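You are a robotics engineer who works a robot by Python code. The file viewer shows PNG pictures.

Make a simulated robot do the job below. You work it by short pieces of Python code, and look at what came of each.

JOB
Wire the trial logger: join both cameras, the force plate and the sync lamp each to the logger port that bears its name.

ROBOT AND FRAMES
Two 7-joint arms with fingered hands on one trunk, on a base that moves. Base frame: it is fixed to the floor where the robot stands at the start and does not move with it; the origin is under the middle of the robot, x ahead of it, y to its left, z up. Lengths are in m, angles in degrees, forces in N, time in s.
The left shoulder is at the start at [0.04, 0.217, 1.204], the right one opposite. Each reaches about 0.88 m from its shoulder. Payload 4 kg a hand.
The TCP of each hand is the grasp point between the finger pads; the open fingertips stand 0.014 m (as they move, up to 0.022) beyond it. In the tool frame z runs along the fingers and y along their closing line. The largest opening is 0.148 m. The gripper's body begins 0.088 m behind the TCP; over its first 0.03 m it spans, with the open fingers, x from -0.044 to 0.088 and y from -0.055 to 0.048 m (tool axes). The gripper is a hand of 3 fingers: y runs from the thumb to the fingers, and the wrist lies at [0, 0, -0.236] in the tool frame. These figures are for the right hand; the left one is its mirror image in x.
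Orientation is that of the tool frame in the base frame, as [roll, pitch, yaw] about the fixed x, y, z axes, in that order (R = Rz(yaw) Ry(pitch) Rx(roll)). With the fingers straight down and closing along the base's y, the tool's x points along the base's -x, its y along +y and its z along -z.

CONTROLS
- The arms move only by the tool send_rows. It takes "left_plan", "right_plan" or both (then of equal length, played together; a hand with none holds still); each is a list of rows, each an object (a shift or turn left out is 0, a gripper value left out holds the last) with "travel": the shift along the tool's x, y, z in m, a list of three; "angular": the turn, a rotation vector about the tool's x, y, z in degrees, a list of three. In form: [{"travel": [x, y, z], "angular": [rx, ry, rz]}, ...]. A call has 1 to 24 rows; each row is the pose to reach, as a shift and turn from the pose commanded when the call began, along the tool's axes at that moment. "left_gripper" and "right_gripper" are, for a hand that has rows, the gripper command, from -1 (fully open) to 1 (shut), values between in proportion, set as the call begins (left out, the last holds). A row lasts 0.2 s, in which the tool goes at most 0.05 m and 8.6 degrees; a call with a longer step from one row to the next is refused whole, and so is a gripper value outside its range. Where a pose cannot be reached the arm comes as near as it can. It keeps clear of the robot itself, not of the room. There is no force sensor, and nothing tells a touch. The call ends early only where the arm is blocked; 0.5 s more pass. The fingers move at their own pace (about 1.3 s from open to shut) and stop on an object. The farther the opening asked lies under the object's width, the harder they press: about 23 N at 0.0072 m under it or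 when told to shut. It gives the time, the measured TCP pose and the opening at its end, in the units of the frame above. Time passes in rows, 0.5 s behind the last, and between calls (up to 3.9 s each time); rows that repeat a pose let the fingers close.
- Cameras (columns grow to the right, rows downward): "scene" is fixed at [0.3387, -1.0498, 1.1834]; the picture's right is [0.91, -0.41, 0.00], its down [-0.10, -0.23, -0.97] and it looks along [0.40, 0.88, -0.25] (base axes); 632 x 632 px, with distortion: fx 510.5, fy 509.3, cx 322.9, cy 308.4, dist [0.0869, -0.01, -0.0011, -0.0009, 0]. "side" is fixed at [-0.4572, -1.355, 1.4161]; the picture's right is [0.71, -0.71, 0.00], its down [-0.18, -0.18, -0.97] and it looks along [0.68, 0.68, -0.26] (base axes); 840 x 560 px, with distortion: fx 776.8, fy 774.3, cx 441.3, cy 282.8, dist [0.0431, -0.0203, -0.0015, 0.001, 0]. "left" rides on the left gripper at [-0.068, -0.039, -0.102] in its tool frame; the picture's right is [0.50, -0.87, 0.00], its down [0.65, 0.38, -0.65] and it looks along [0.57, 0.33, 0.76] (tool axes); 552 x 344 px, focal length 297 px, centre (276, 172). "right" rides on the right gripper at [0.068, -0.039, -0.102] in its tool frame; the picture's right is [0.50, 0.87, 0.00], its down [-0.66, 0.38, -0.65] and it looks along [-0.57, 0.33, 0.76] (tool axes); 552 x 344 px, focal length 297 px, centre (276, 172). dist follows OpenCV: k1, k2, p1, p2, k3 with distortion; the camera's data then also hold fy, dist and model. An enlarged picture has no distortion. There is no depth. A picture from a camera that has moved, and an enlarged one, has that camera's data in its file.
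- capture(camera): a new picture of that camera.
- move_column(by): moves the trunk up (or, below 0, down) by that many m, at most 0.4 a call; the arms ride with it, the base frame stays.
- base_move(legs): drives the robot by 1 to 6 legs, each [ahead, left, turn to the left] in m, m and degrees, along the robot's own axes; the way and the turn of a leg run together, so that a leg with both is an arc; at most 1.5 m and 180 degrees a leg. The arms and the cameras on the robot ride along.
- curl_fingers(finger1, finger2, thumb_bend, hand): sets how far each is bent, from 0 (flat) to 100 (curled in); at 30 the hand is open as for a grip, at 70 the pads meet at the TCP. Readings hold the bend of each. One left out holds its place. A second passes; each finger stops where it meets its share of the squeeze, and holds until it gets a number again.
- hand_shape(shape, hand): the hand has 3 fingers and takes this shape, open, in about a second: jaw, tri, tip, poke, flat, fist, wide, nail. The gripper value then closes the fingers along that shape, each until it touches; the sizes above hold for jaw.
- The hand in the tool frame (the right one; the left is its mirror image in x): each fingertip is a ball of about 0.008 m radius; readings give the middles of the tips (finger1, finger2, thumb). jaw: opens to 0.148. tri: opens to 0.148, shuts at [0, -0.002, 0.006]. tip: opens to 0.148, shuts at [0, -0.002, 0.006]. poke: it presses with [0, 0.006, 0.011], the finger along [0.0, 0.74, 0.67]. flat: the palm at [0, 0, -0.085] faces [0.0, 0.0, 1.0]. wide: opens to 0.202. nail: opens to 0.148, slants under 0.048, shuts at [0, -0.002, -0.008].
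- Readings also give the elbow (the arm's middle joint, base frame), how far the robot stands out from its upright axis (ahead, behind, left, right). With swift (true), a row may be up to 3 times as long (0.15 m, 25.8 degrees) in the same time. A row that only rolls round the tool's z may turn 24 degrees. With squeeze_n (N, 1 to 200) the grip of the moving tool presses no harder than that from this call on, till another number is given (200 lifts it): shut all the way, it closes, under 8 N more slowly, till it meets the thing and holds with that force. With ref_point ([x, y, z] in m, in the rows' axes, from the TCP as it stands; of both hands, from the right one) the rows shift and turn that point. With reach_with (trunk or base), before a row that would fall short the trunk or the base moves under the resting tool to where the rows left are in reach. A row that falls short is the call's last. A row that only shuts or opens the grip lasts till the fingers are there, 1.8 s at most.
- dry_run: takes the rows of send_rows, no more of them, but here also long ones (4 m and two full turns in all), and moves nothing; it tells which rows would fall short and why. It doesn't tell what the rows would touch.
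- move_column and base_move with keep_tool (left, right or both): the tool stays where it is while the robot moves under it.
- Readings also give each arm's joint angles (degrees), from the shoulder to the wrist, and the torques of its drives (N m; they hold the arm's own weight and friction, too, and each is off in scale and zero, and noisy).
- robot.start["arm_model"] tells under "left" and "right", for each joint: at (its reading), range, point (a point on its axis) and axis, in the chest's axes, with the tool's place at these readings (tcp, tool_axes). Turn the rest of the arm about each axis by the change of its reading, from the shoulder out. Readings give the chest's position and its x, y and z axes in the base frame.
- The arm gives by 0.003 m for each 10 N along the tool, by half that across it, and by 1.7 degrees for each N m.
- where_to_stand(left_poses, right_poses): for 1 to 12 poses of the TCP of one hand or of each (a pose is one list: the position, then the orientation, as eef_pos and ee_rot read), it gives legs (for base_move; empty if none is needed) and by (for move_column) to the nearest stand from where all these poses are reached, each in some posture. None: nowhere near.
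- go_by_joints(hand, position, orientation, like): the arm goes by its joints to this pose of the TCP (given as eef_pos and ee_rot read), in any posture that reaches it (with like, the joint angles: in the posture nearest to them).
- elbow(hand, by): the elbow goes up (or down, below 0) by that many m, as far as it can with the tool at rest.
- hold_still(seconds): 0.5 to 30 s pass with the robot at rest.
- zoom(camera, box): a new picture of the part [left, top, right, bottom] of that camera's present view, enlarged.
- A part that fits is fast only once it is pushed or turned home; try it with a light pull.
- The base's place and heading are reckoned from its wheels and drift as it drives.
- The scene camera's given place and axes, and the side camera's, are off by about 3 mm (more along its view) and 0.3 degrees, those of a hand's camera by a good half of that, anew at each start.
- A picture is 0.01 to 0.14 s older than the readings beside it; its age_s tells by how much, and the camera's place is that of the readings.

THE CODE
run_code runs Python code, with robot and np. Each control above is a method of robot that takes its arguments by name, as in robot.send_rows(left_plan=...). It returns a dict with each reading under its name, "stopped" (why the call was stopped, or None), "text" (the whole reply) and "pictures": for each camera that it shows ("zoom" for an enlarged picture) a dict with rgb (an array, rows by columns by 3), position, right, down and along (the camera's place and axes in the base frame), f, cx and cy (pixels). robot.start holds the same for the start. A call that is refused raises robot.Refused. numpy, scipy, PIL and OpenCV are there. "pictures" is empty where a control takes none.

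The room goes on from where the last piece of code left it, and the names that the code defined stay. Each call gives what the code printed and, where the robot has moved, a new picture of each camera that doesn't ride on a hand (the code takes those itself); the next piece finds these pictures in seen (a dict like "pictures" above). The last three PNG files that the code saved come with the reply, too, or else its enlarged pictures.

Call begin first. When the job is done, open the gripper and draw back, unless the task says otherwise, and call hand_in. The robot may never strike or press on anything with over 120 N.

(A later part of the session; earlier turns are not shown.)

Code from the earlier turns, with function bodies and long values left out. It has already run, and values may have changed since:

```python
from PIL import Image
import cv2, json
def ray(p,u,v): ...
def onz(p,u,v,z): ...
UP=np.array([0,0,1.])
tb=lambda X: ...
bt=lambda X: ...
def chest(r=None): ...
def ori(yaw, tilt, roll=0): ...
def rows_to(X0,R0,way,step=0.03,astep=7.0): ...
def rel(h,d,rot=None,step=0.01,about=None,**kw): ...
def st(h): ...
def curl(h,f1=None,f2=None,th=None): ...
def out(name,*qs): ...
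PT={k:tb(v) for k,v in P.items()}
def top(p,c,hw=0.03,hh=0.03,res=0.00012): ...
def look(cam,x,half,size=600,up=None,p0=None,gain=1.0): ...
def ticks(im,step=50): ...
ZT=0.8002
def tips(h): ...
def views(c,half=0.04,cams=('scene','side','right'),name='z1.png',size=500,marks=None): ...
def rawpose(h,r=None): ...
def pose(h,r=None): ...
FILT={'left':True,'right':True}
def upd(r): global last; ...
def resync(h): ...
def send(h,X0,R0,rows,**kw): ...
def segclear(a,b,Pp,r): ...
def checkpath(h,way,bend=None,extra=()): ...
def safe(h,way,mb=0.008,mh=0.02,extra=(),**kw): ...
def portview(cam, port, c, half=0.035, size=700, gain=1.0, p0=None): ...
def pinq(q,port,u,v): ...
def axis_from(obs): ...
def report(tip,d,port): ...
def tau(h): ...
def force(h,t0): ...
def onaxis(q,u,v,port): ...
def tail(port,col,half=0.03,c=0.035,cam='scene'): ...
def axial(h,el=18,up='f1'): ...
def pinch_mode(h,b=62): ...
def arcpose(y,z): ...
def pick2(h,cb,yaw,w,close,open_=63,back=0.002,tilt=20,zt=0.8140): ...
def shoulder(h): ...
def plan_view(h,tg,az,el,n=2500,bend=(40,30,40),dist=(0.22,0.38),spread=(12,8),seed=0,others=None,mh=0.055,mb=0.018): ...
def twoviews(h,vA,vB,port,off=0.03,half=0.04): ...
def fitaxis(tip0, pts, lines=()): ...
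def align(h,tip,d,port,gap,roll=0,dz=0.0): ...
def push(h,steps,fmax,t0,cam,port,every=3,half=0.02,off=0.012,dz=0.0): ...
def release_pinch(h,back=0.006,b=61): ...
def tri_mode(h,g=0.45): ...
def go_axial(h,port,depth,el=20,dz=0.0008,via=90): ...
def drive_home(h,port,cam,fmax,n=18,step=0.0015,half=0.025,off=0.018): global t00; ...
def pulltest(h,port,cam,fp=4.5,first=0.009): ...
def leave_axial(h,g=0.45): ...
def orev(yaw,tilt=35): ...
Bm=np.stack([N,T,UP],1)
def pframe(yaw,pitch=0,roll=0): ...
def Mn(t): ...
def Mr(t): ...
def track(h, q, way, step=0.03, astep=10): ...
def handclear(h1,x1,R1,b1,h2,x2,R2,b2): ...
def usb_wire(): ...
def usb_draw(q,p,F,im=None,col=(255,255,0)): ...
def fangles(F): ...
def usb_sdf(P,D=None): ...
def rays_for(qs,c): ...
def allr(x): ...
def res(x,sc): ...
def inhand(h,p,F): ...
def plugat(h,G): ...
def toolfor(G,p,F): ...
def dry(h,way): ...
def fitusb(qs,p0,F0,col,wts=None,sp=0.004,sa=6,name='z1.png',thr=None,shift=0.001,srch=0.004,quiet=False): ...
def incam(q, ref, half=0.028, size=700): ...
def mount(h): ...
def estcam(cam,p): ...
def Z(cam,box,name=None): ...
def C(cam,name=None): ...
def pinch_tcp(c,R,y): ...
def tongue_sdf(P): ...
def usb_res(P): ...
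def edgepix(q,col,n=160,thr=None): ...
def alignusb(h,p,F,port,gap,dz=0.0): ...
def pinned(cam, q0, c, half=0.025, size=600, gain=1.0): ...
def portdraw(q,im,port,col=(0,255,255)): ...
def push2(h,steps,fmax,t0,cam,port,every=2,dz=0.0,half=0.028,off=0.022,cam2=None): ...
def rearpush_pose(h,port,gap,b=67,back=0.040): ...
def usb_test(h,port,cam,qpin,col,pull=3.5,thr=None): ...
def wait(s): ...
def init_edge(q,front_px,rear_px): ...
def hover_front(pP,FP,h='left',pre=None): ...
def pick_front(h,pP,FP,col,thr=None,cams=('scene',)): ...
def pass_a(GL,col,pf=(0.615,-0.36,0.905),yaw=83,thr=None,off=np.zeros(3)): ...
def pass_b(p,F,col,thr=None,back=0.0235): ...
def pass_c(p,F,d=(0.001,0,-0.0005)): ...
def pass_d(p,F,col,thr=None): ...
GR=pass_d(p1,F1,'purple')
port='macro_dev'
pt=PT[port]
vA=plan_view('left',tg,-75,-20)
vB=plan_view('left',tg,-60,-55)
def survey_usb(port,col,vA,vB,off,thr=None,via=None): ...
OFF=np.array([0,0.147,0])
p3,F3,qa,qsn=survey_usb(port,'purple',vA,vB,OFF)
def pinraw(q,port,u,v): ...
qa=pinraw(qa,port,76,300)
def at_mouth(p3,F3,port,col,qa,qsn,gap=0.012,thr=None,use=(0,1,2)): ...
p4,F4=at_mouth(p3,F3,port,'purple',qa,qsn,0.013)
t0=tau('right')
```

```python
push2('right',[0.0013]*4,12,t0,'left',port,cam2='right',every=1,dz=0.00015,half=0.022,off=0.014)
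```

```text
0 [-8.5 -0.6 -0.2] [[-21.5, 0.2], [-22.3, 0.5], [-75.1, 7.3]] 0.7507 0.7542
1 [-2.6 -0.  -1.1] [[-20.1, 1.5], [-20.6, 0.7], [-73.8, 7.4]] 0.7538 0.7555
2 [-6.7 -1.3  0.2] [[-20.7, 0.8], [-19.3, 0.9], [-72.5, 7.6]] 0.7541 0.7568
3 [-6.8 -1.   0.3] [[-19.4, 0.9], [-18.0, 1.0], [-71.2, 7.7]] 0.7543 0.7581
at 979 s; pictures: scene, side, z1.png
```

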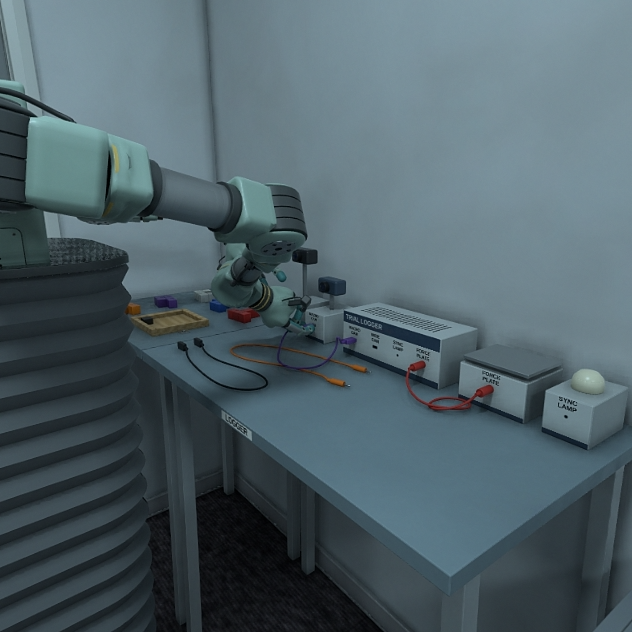

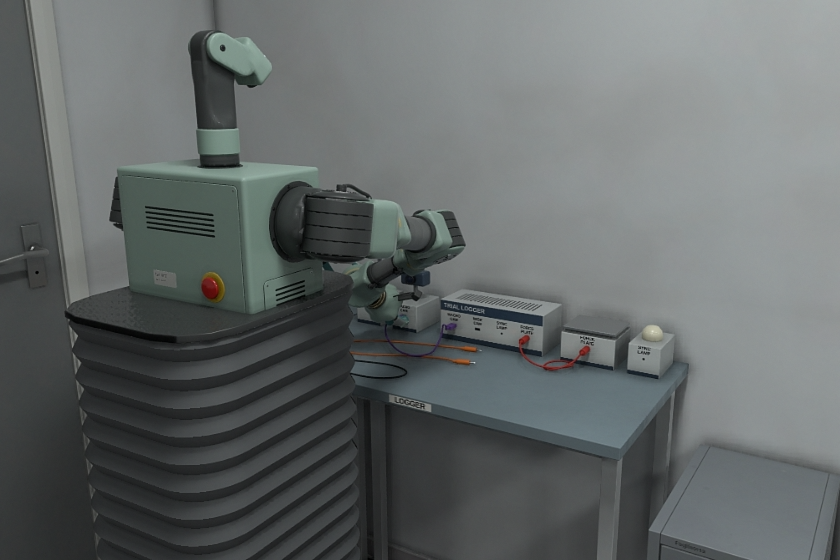

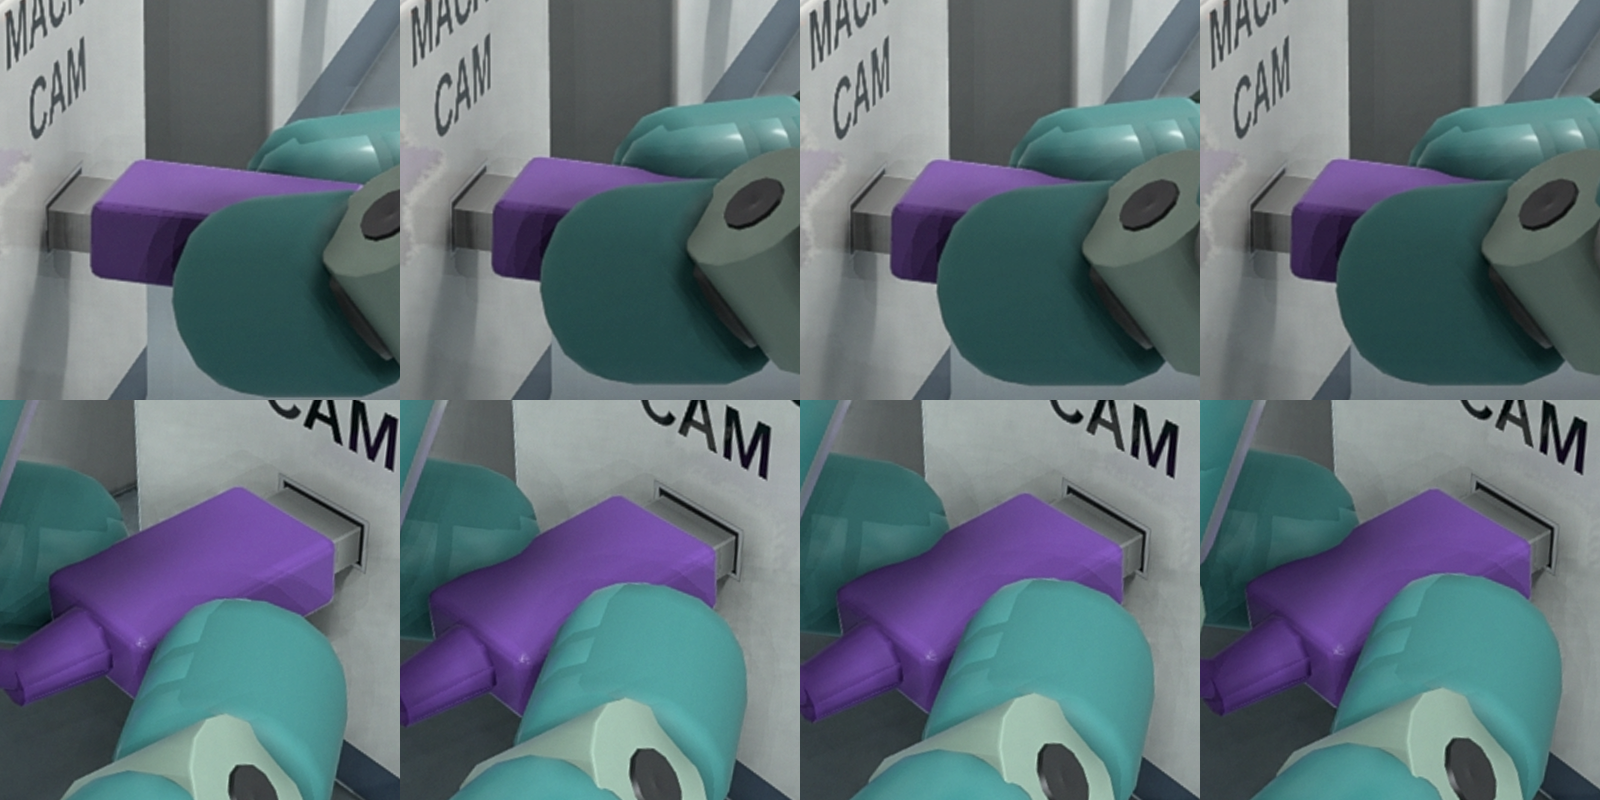

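```python
ims=[]
for i in range(6):
    rel('right',[-0.0012,0,0.0002 if i<3 else 0]); F=force('right',t0); print(F,tb(rawpose('right')[0])[0].round(4),tb(pose('right')[0])[0].round(4))
    if i%2==1 or F[0]>1.8: ims.append(look('left',pt-[0.014,0,0],0.022,400,gain=1.4))
    if F[0]>1.8: break
out('z1.png',*ims)
```

```text
[-6.1 -0.6 -0.2] 0.7555 0.7569
[-3.2  0.4 -1.9] 0.7553 0.7557
[-2.8 -0.  -1.2] 0.7543 0.7545
[ 2.9  1.6 -3.4] 0.7536 0.7533
at 981 s; pictures: scene, side, z1.png
```

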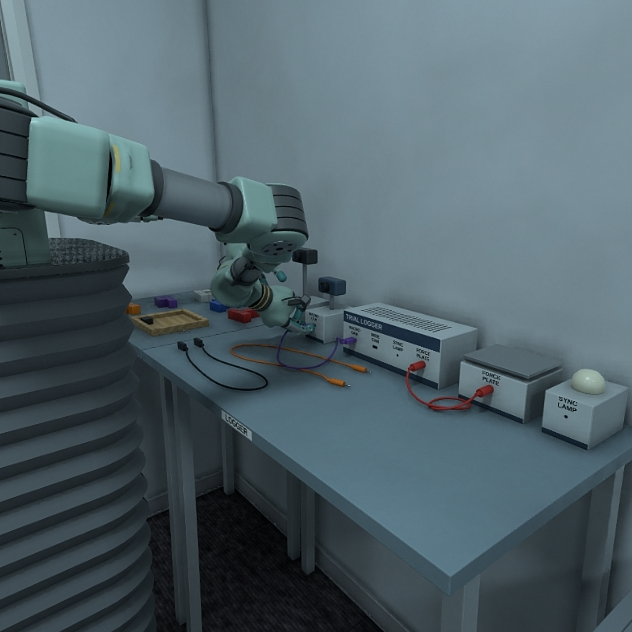

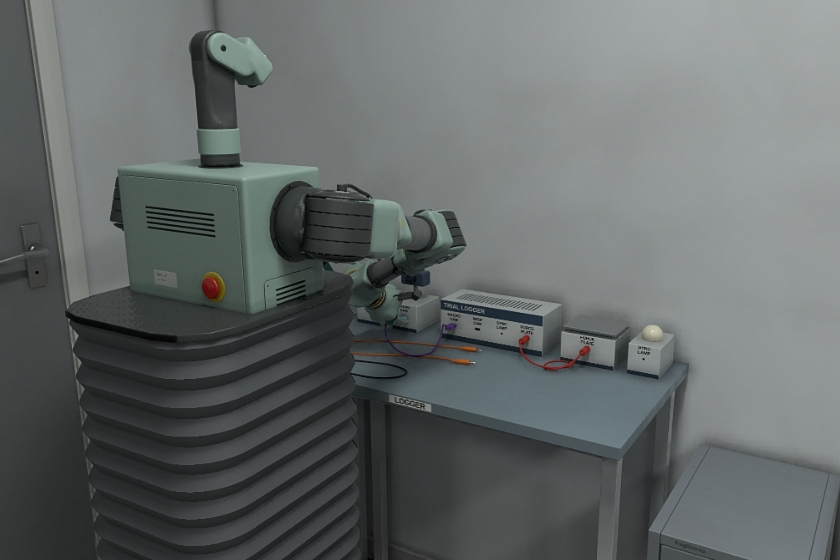

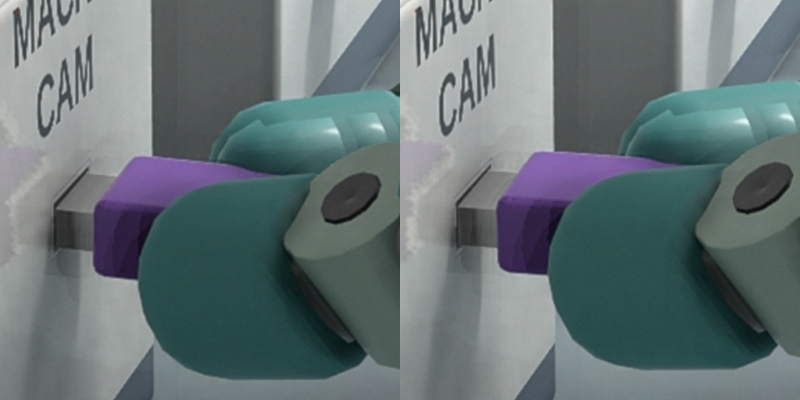

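```python
rel('right',[0.001,0,-0.0005]); curl('right',62,62); wait(0.6)
c=pt-[0.018,0,0]
qq=[pinned('left',qa,c),pinned('scene',qsn,c,gain=1.4),look('right',c,0.028,600)]; out('z2.png',*qq)
print(((tips('right')-pt)*1000).round(1))
```

```text
[[-26.5 -20.1  -4.6]
 [-26.9  19.6   3.2]
 [-74.5  -2.5   7.5]]
at 984 s; pictures: scene, side, z2.png
```

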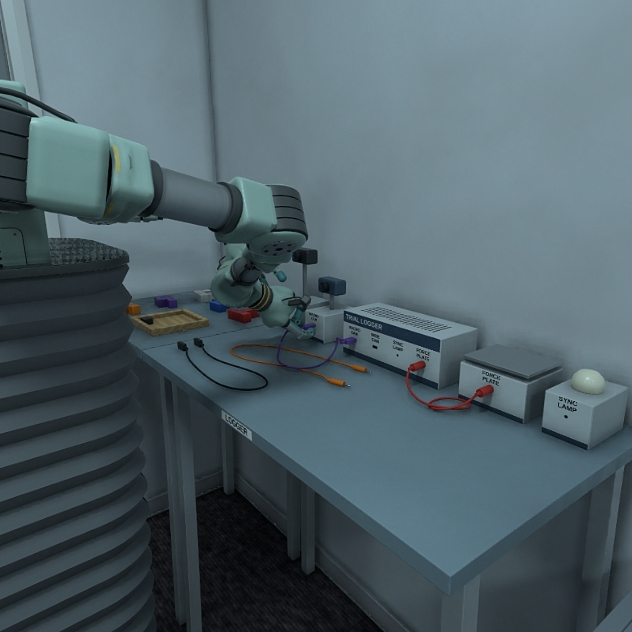

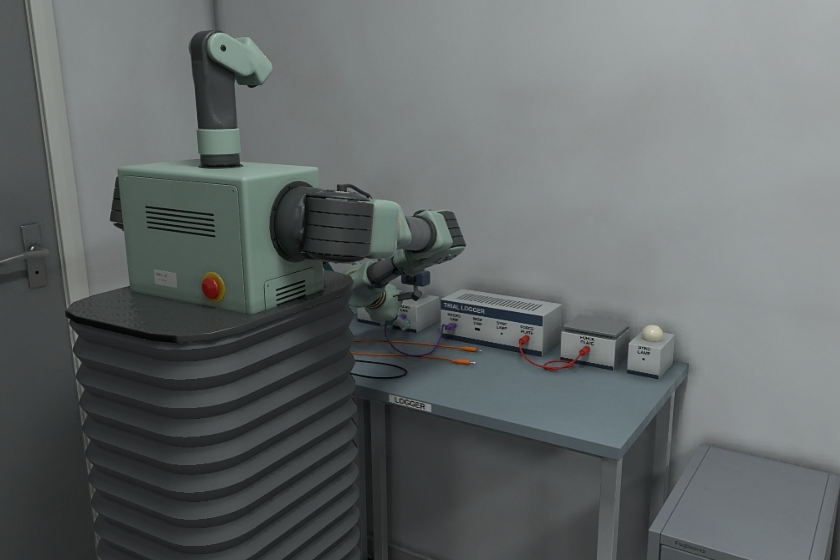

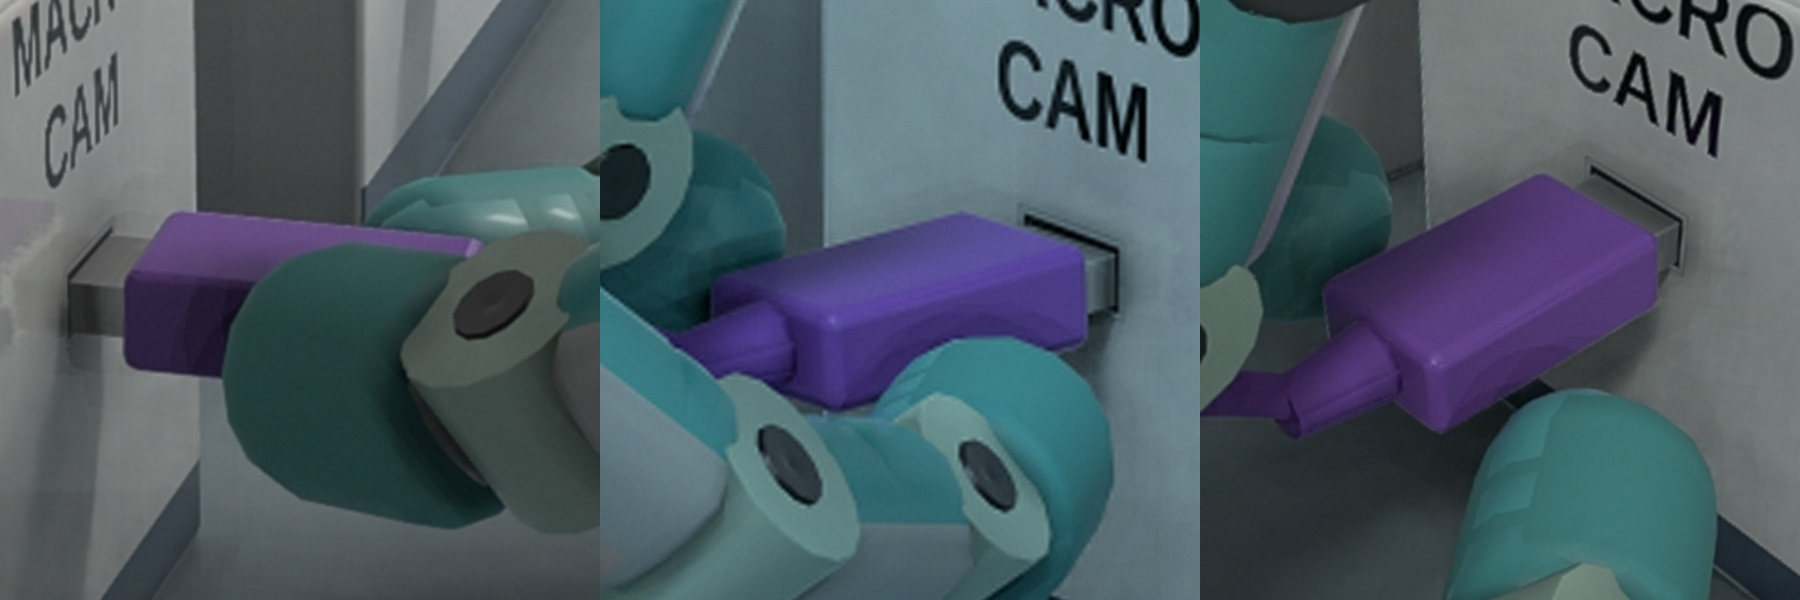

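```python
def rear_push(port,gap,cam='left',n=9,fmax=13,b=68.5,tilt=62):
    h='right'; pt=PT[port]; R=ori(180,-tilt); y=np.interp(b,[60,63,66,70],[0.0132,0.0105,0.0075,0.004])
    x=pinch_tcp(pt-[gap+0.0375,0,-0.0003],R,y); X0,R0=pose(h)
    curl(h,61,61); send(h,X0,R0,rows_to(X0,R0,[(bt(x),R)],0.004,3)); curl(h,b,b); wait(0.6); print(((tips(h)-pt)*1000).round(1).tolist())
    rel(h,[0.001,0,0]); t0=tau(h)
    push2(h,[0.0014]*n,fmax,t0,cam,port,cam2=h,every=2,dz=0.00015,half=0.025,off=0.018); return t0
t0=rear_push(port,0.0044,n=8)
```

```text
[[-41.9, -10.2, 0.2], [-41.9, 11.4, -1.7], [-92.2, 0.1, 0.2]]
0 [-2.2  0.5  1.4] [[-39.5, 0.4], [-38.9, 0.1], [-91.0, 1.5]] 0.7381 0.7384
1 [-3.2  1.2 -0.3] [[-38.1, 0.5], [-37.3, -0.3], [-89.7, 2.4]] 0.7372 0.7398
2 [-3.6  0.2  0.4] [[-37.0, 0.4], [-39.2, -0.1], [-88.7, 3.7]] 0.7386 0.7412
3 [-6.1 -0.1  0.9] [[-36.6, -0.4], [-37.4, -1.1], [-86.1, 2.0]] 0.7396 0.7426
4 [-7.3  1.3 -0.8] [[-34.5, 0.3], [-34.9, -0.3], [-85.0, 1.5]] 0.7397 0.744
5 [-7.6 -0.8 -0.5] [[-34.3, -2.4], [-34.9, -1.5], [-83.0, 2.9]] 0.7409 0.7454
6 [-10.3  -0.3  -1.2] [[-31.3, 0.4], [-30.2, 1.9], [-82.6, 4.3]] 0.7413 0.7468
7 [-5.6  3.   0.9] [[-30.2, -1.5], [-31.0, -1.6], [-81.2, 4.4]] 0.7449 0.7482
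at 1000 s; pictures: scene, side, z1.png
```

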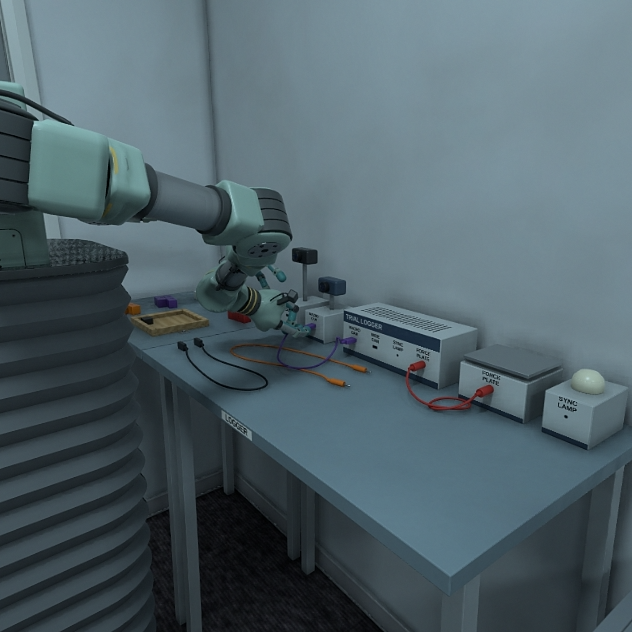

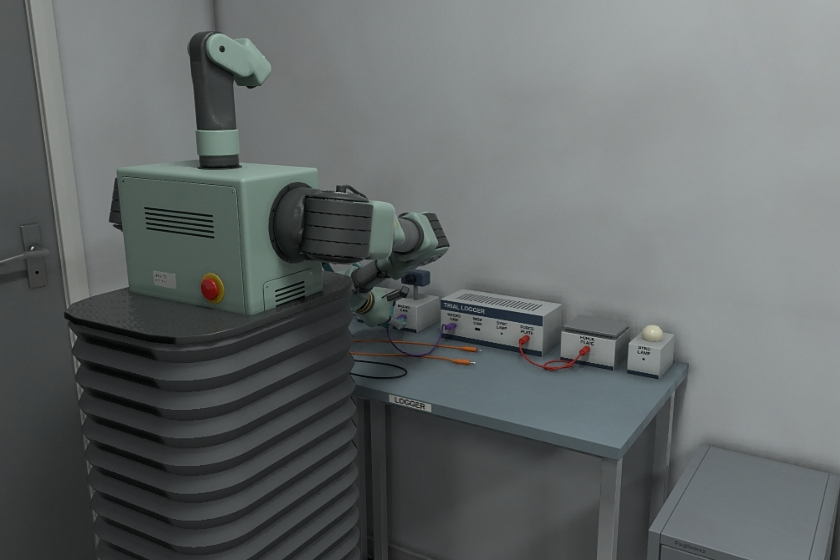

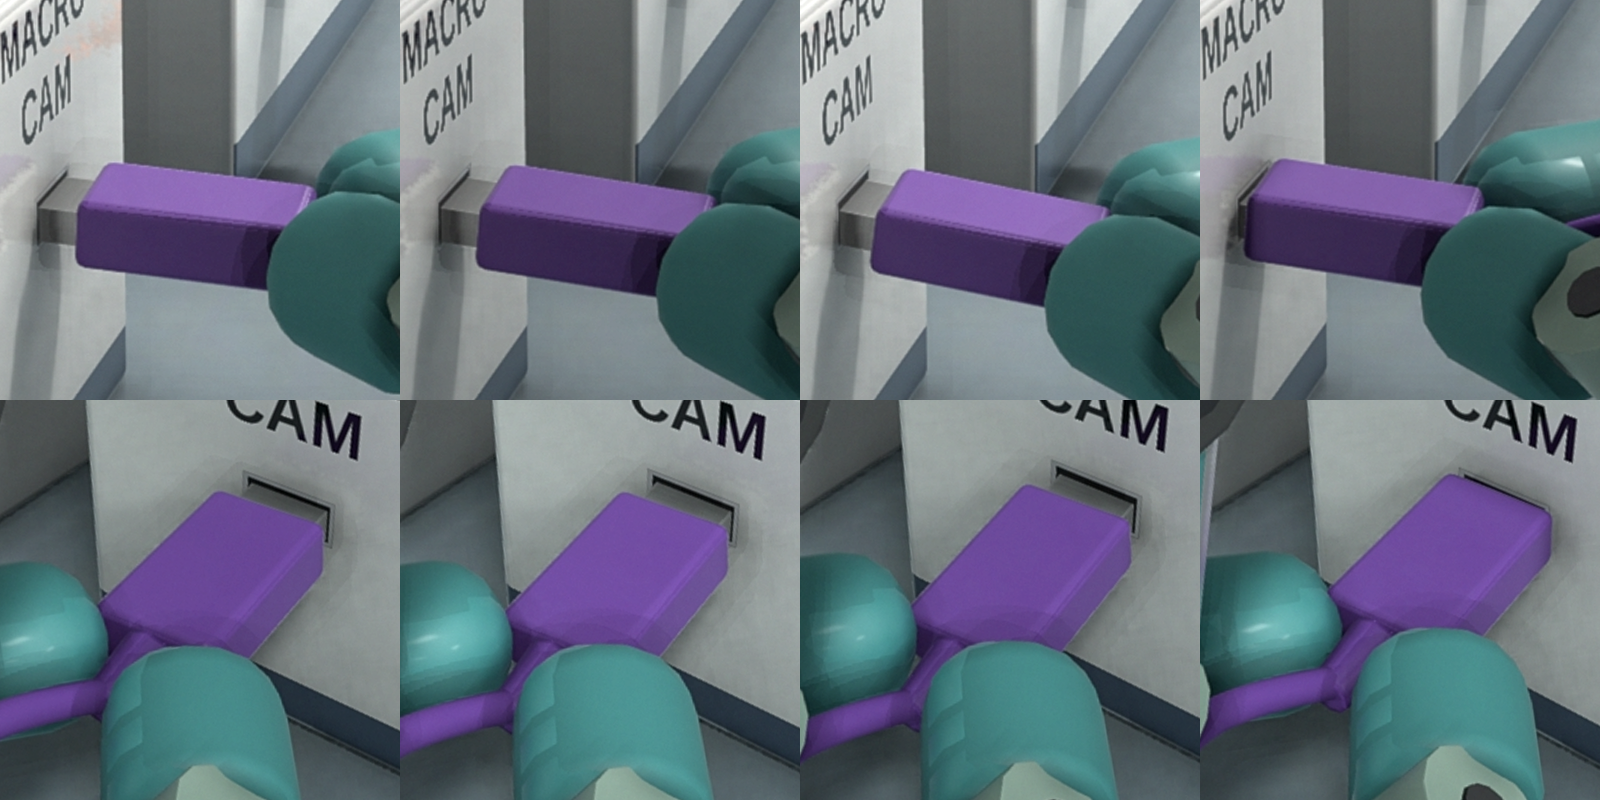

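```python
rel('right',[0,0.001,0.001])
push2('right',[0.0012]*4,12,t0,'left',port,cam2='right',every=2,dz=0.0002,half=0.025,off=0.018)
rel('right',[-0.008,0,-0.001],step=0.003); curl('right',61,61); wait(0.5)
c=pt-[0.015,0,0]
qq=[pinned('left',qa,c),pinned('scene',qsn,c,gain=1.4)]
p4,F4=fitusb(qq,pt-[0.0005,0,0],Bm,'purple',shift=0.0004,srch=0.0024,name='z2.png'); print((p4-pt)*1000)
```

```text
0 [-12.6   0.    1.3] [[-27.9, 1.5], [-29.0, 0.7], [-80.0, 3.8]] 0.7439 0.7494
face [ 0.7804 -0.1802  0.8404] ypr [2.7, -0.5, -3.2] inl [230, 210] shifts [-0.   0.2 -0.2 -0.3]
[-0.2811  0.479   0.2408]
at 1005 s; pictures: scene, side, z1.png, z2.png
```

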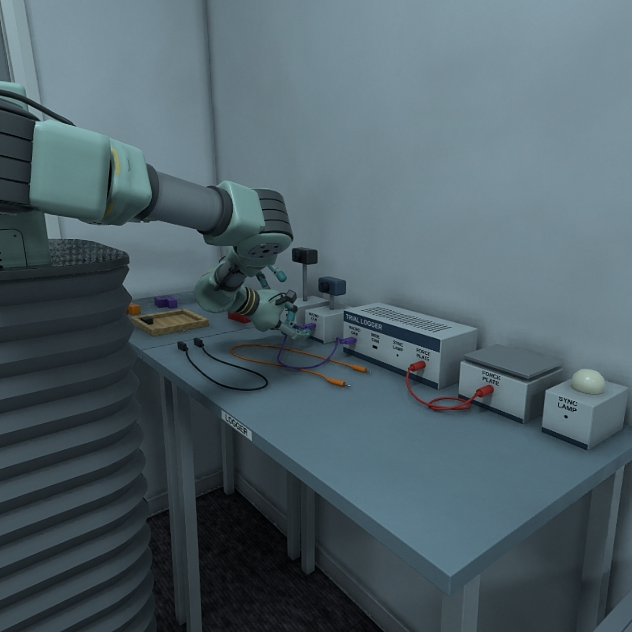

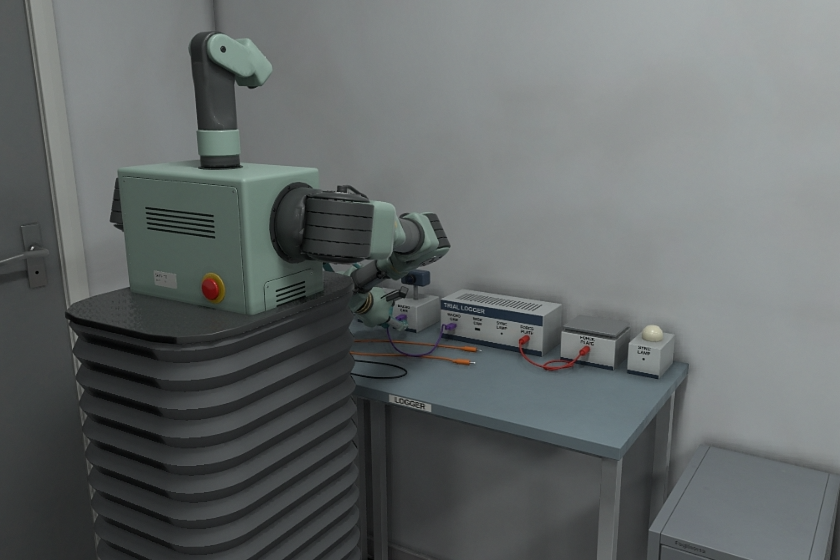

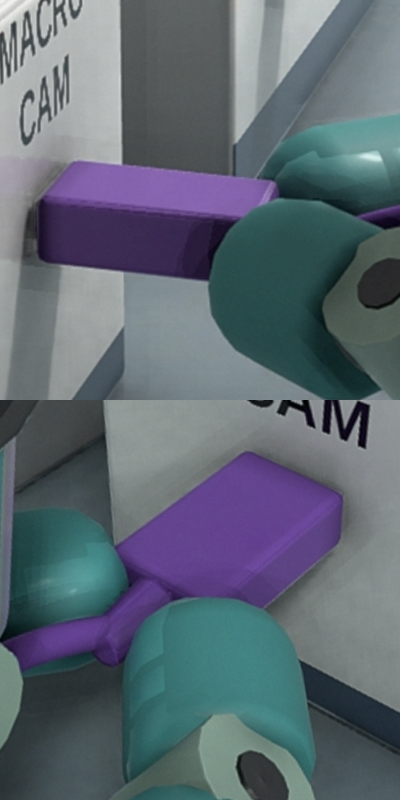

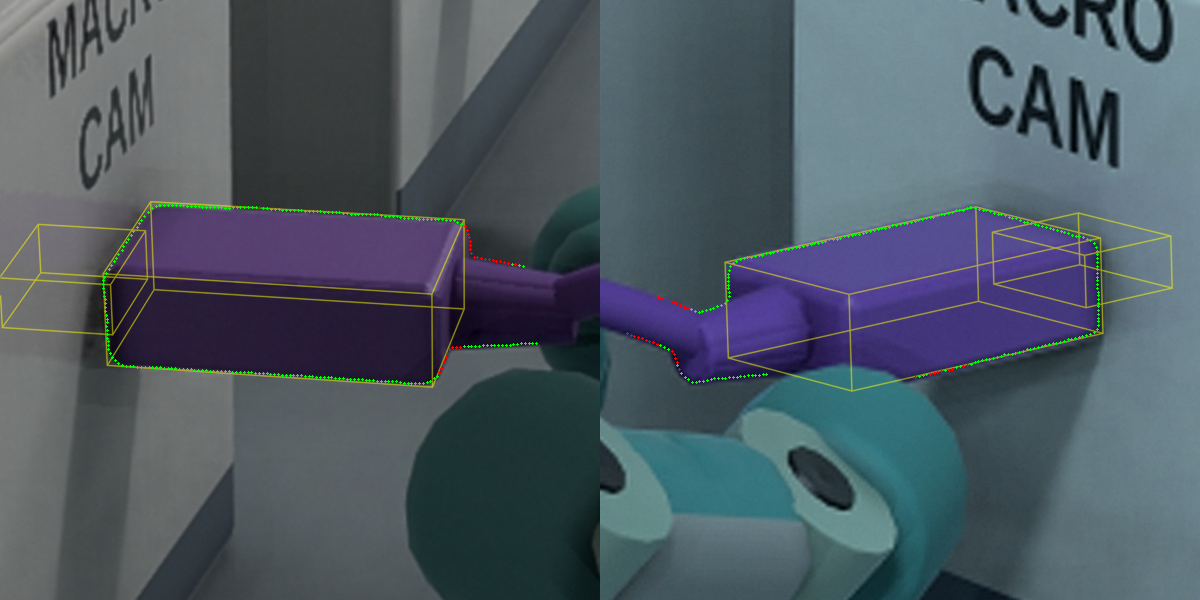

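```python
usb_test('right',port,'left',qa,'purple')
qq=[pinned('left',qa,c),pinned('scene',qsn,c,gain=1.4)]
p4,F4=fitusb(qq,pt-[0.0005,0,0],Bm,'purple',shift=0.0004,srch=0.0024,name='z2.png'); print((p4-pt)*1000)
def leave_usb(off):
    curl('right',55,55); FILT['right']=True
    rel('right',[-0.01,0,0.03],step=0.01); rel('right',[-0.03,0,0.07],step=0.02)
    safe('right',[(np.array([0.60,-0.55,1.03])+off,ori(170,-20))]); X,R=pose('left'); safe('left',[(tb(X)+[-0.04,0.0,0.08],R),(np.array([0.60,-0.14,1.02])+off,ori(160,0))])
leave_usb(OFF)
views(np.array([0.62,-0.20,0.81]),0.2,cams=('scene',),name='z3.png',size=900);
```

```text
closed [-2.8  0.4  0.2] [[-19.9, -14.0, -1.4], [-18.7, 15.1, -1.4]]
pull [-1.   0.9 -0.9] 0.7524 0.754
pull [ 1.7  1.7 -1. ] 0.7512 0.7528
pull [ 1.2  1.1 -0.6] 0.751 0.7516
pull [ 4.5  1.8 -1.5] 0.7513 0.7504
press [ 2.7  0.7 -0.5]
press [-0.2  0.5 -0.5]
press [-3.3 -0.   0.2]
press [-4.4 -0.   0.6]
press [-4.6 -0.3  0.3]
press [-4.7  0.1  0. ]
press [-5.3  0.1  0.4]
face [ 0.7807 -0.1803  0.8402] ypr [2.3, -0.0, -3.8] inl [257, 246] shifts [ 0.1  0.2  0.1 -0.2]
[-0.0224  0.4069  0.0388]
at 1029 s; pictures: scene, side, z1.png, z2.png, z3.png
```

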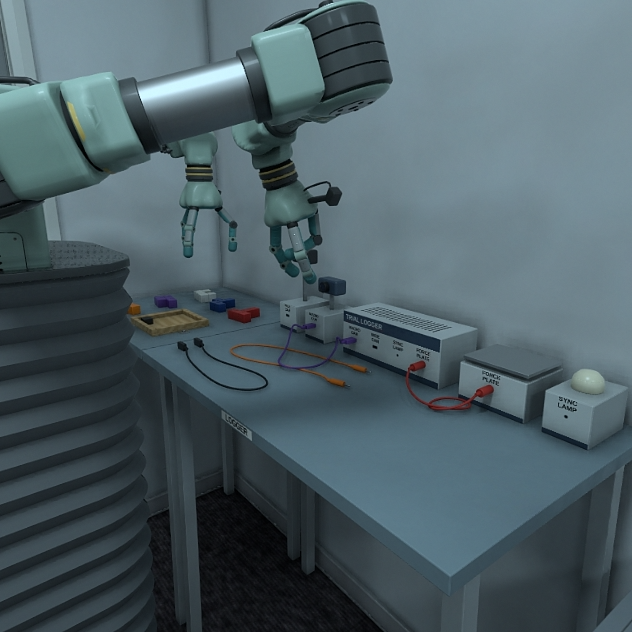

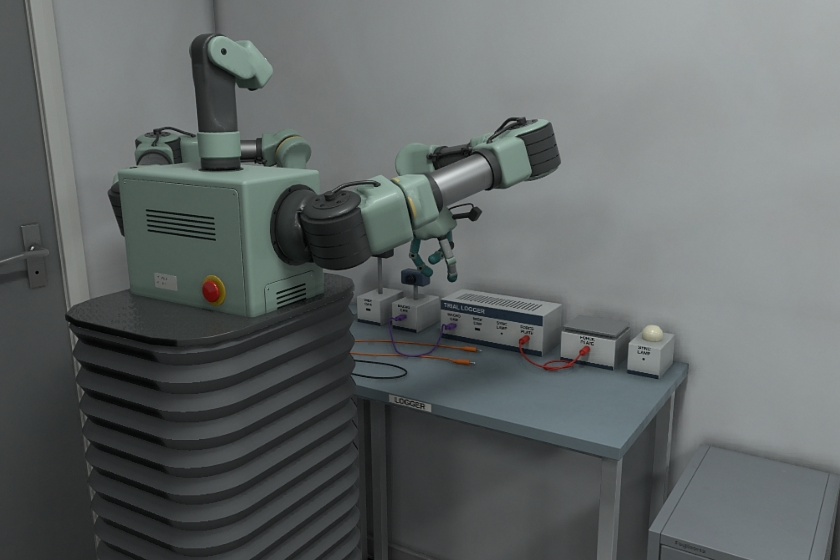

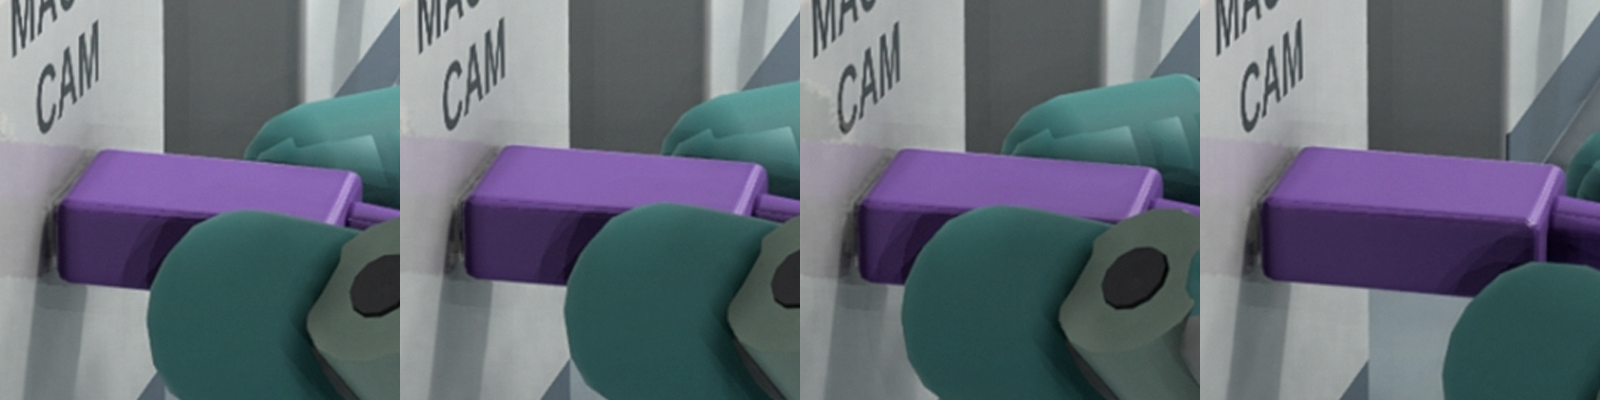

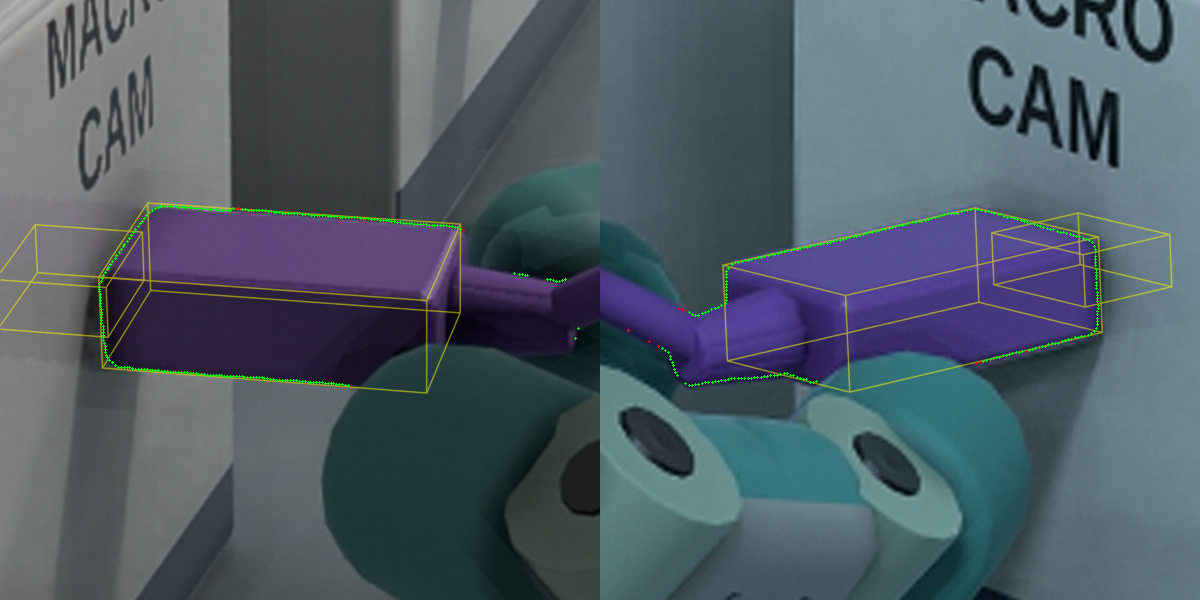

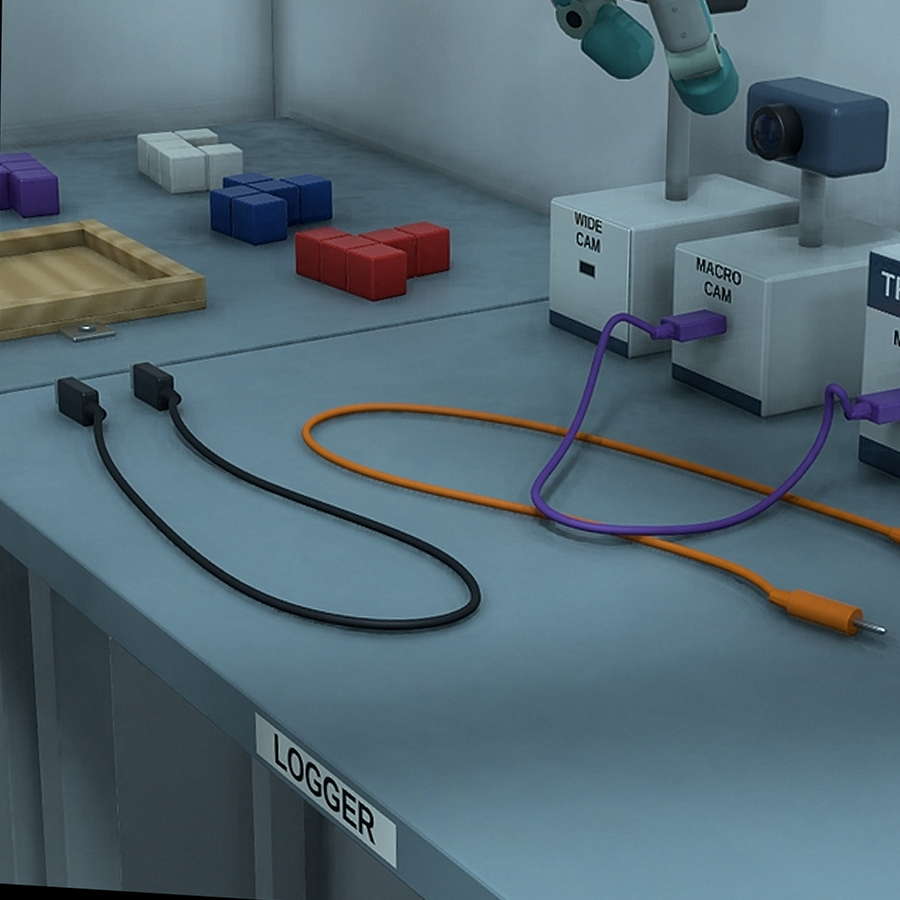

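```python
def shift_base(dt,dn=0.0):
    b={h_:rawpose(h_) for h_ in('left','right')}
    cp,cR=chest(); ah=cR[:,0].copy(); ah[2]=0; ah/=np.linalg.norm(ah); lf=np.cross(UP,ah); d=bt([dn,dt,0])
    r=robot.base_move(legs=[[float(d@ah),float(d@lf),0]]); upd(r)
    for h_ in('left','right'): resync(h_); print(h_,'moved',tb(rawpose(h_)[0]-b[h_][0]))
    print('chest',tb(chest()[0]),np.degrees(np.arctan2(chest()[1][1,0],chest()[1][0,0])))
shift_base(-0.147,0.003); OFF=np.zeros(3)
safe('left',[([0.56,-0.10,1.04],ori(150,0))])
safe('right',[([0.62,-0.50,1.0],ori(80,0)),([0.63,-0.46,0.96],ori(-10,10))]); st('right')
for pn in('L_wide','L_sync'):
    for cm in('right','left'): print(pn,end=' '); portview(cm,pn,PT[pn],0.02,200)
views(np.array([0.68,-0.42,0.806]),0.08,cams=('scene','side','right'),name='z1.png',size=600);
```

```text
left moved [ 0.0021 -0.145   0.0008]
right moved [ 0.0032 -0.1444 -0.0007]
chest [ 0.107  -0.4134  1.1937] 14.51843323077697
right tb [ 0.6301 -0.4604  0.9595] yaw -9.9 tilt 10.0 roll 0.0 q [115, 11, -128, 97, 121, -66, 106] bend [55.0, 55.0, 99.0] tips [[0.0305, 0.0178, 0.007], [-0.0306, 0.0166, 0.0061], [-0.0001, 0.0276, -0.0391]]
L_wide right port not found
L_wide left port not found
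L_sync right port seen 4.7 4.5 shift mm [ 0.8486 -2.4845  1.5429]
L_sync left port not found
at 1040 s; pictures: scene, side, z1.png
```

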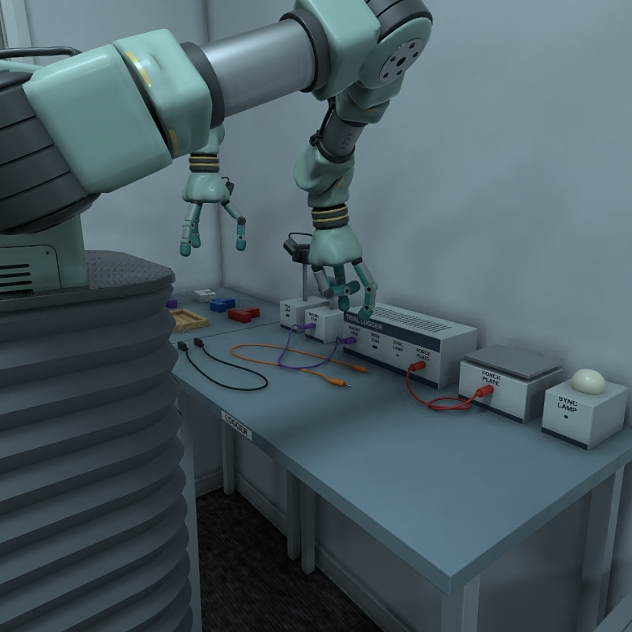

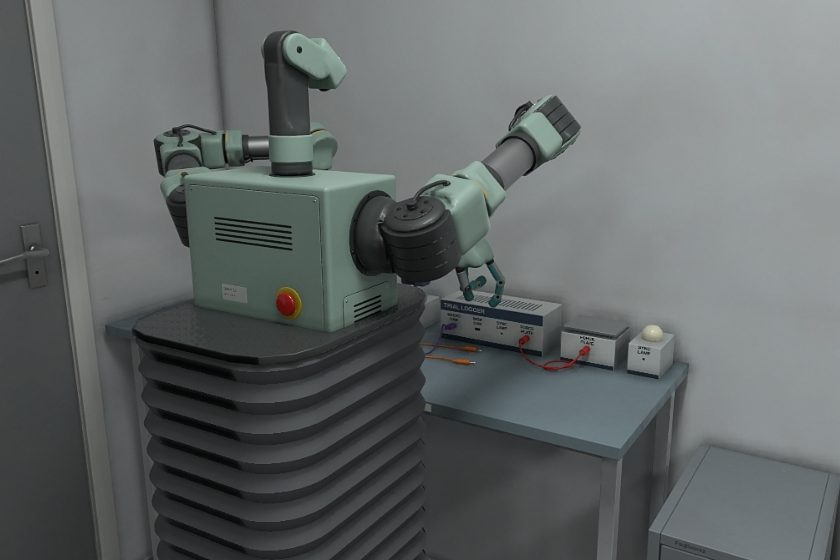

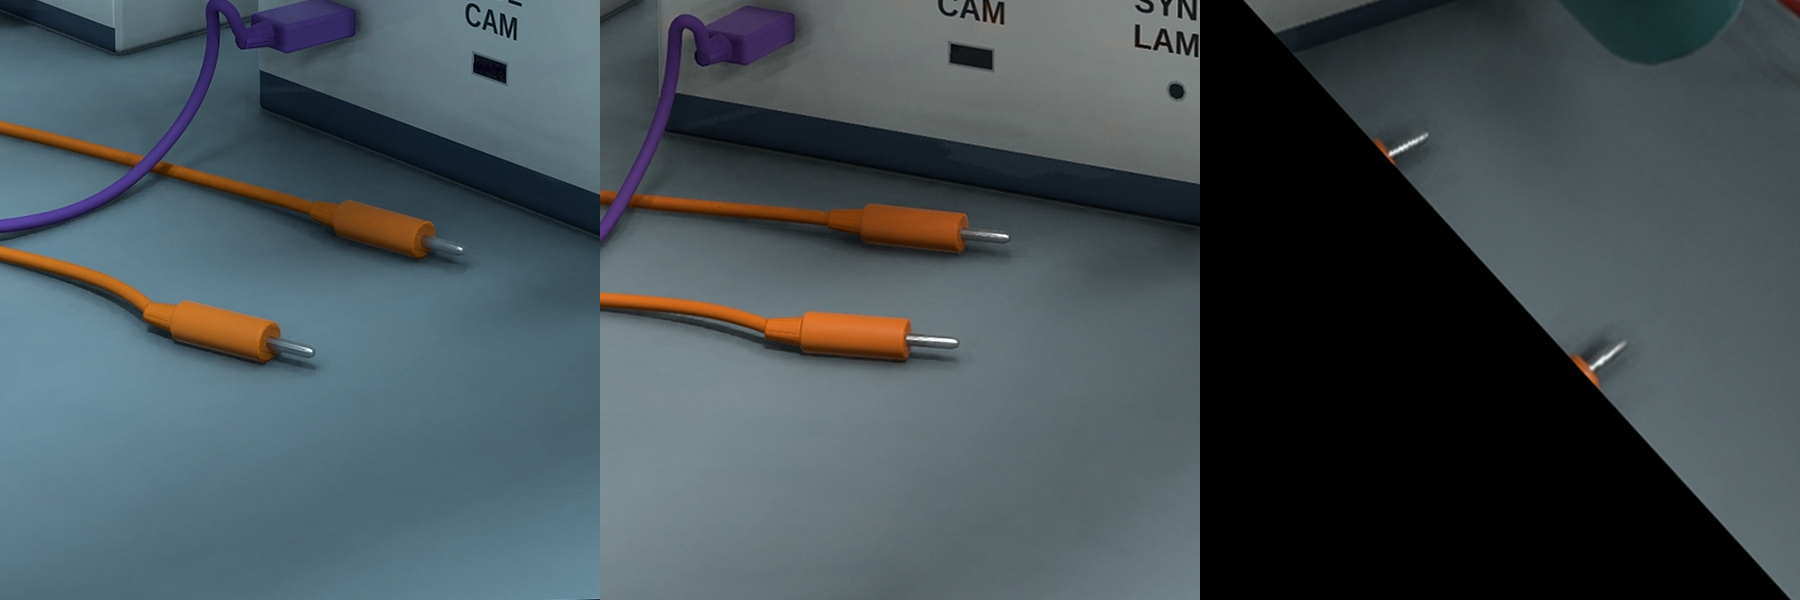

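```python
KIND='usb'
_usb_sdf,_tongue_sdf,_usb_wire,_edgepix=usb_sdf,tongue_sdf,usb_wire,edgepix
JD=dict(L=0.028,R=0.0055,r=0.0006,RL=0.010,R0=0.0037,R1=0.0026)
def usb_sdf(P,D=None):
    if KIND=='usb': return _usb_sdf(P,D)
    D=JD; rr=np.hypot(P[...,1],P[...,2]); q=np.stack([np.abs(P[...,0]+D['L']/2)-D['L']/2+D['r'],rr-D['R']+D['r']],-1)
    body=np.linalg.norm(np.maximum(q,0),axis=-1)+np.minimum(q.max(-1),0)-D['r']; s=-D['L']-P[...,0]
    return np.minimum(body,np.maximum(rr-(D['R0']+(D['R1']-D['R0'])*np.clip(s/D['RL'],0,1)),np.maximum(-s-0.001,s-D['RL'])))
def tongue_sdf(P):
    if KIND=='usb': return _tongue_sdf(P)
    return np.maximum(np.hypot(P[...,1],P[...,2])-0.00175,np.maximum(-P[...,0],P[...,0]-0.014))
def usb_wire():
    if KIND=='usb': return _usb_wire()
    E=[((-0.038,0,0),(0.014,0,0))]; t=np.linspace(0,2*np.pi,17)
    for x,r in ((0,JD['R']),(-JD['L'],JD['R']),(0.014,0.0008)):
        E+=[((x,r*np.cos(a),r*np.sin(a)),(x,r*np.cos(b),r*np.sin(b))) for a,b in zip(t,t[1:])]
    return np.array(E)
def edgepix(q,col,n=160,thr=None):
    if col!='orange': return _edgepix(q,col,n,thr)
    f=cv2.GaussianBlur(q['rgb'],(0,0),1.2).astype(float)
    m=(((f[...,0]-f[...,2])/(f[...,0]+f[...,2]+20)>0.2)&(f[...,1]>0.95*f[...,2])&(f[...,0]>1.15*f[...,1])).astype(np.uint8)
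    m=cv2.morphologyEx(cv2.morphologyEx(m,cv2.MORPH_CLOSE,np.ones((5,5),np.uint8)),cv2.MORPH_OPEN,np.ones((5,5),np.uint8))
    cs,_=cv2.findContours(m,cv2.RETR_EXTERNAL,cv2.CHAIN_APPROX_NONE)
    if not cs: return np.zeros((0,2))
    P=np.vstack([c[:,0] for c in cs if len(c)>40] or [np.zeros((0,2),int)])
    teal=((f[...,1]>1.4*f[...,0])&(f[...,1]>0.9*f[...,2])&(f[...,1]>15)).astype(np.uint8)
    teal=cv2.dilate(cv2.morphologyEx(teal,cv2.MORPH_OPEN,np.ones((5,5),np.uint8)),np.ones((15,15),np.uint8))
    Hh,W=m.shape; P=P[(teal[P[:,1],P[:,0]]==0)&(P[:,0]>2)&(P[:,1]>2)&(P[:,0]<W-3)&(P[:,1]<Hh-3)]
    return P[np.linspace(0,len(P)-1,min(n,len(P))).astype(int)]+0.5
KIND='jack'
q0=look('side',np.array([0.68,-0.42,0.806]),0.08,600)
def init_jack(q,front_px,rear_px,z=0.8057):
    fa=tb(onz(q,*front_px,z)); ra=tb(onz(q,*rear_px,z)); return fa,pframe(np.degrees(np.arctan2(*(fa-ra)[1::-1])),0,0)
O={}
for nm,f_,r_,fn in (('near',(308,340),(168,328),'z1.png'),('far',(364,234),(230,218),'z2.png')):
    p0,F0=init_jack(q0,f_,r_); qs=views(p0-tb(F0[:,0])*0.012,0.035,cams=('scene','side'),name=fn)
    O[nm]=fitusb(qs,p0,F0,'orange',shift=0.0004,name=fn)
ps=look('scene',np.array([0.58,-0.84,0.80]),0.15,900); Image.fromarray(ticks(top(ps['raw'],np.array([0.58,-0.84,ZT]),0.04,0.15,0.0004),50)).save('z3.png')
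```

```text
face [ 0.6557 -0.4354  0.8053] ypr [-73.3, -0.7, 0.0] inl [114, 97] shifts [-0.  0.  0. -0.]
face [ 0.7358 -0.4095  0.8055] ypr [-77.5, -0.7, 0.1] inl [122, 142] shifts [-0.  -0.   0.1  0. ]
at 1040 s; pictures: z1.png, z2.png, z3.png
```

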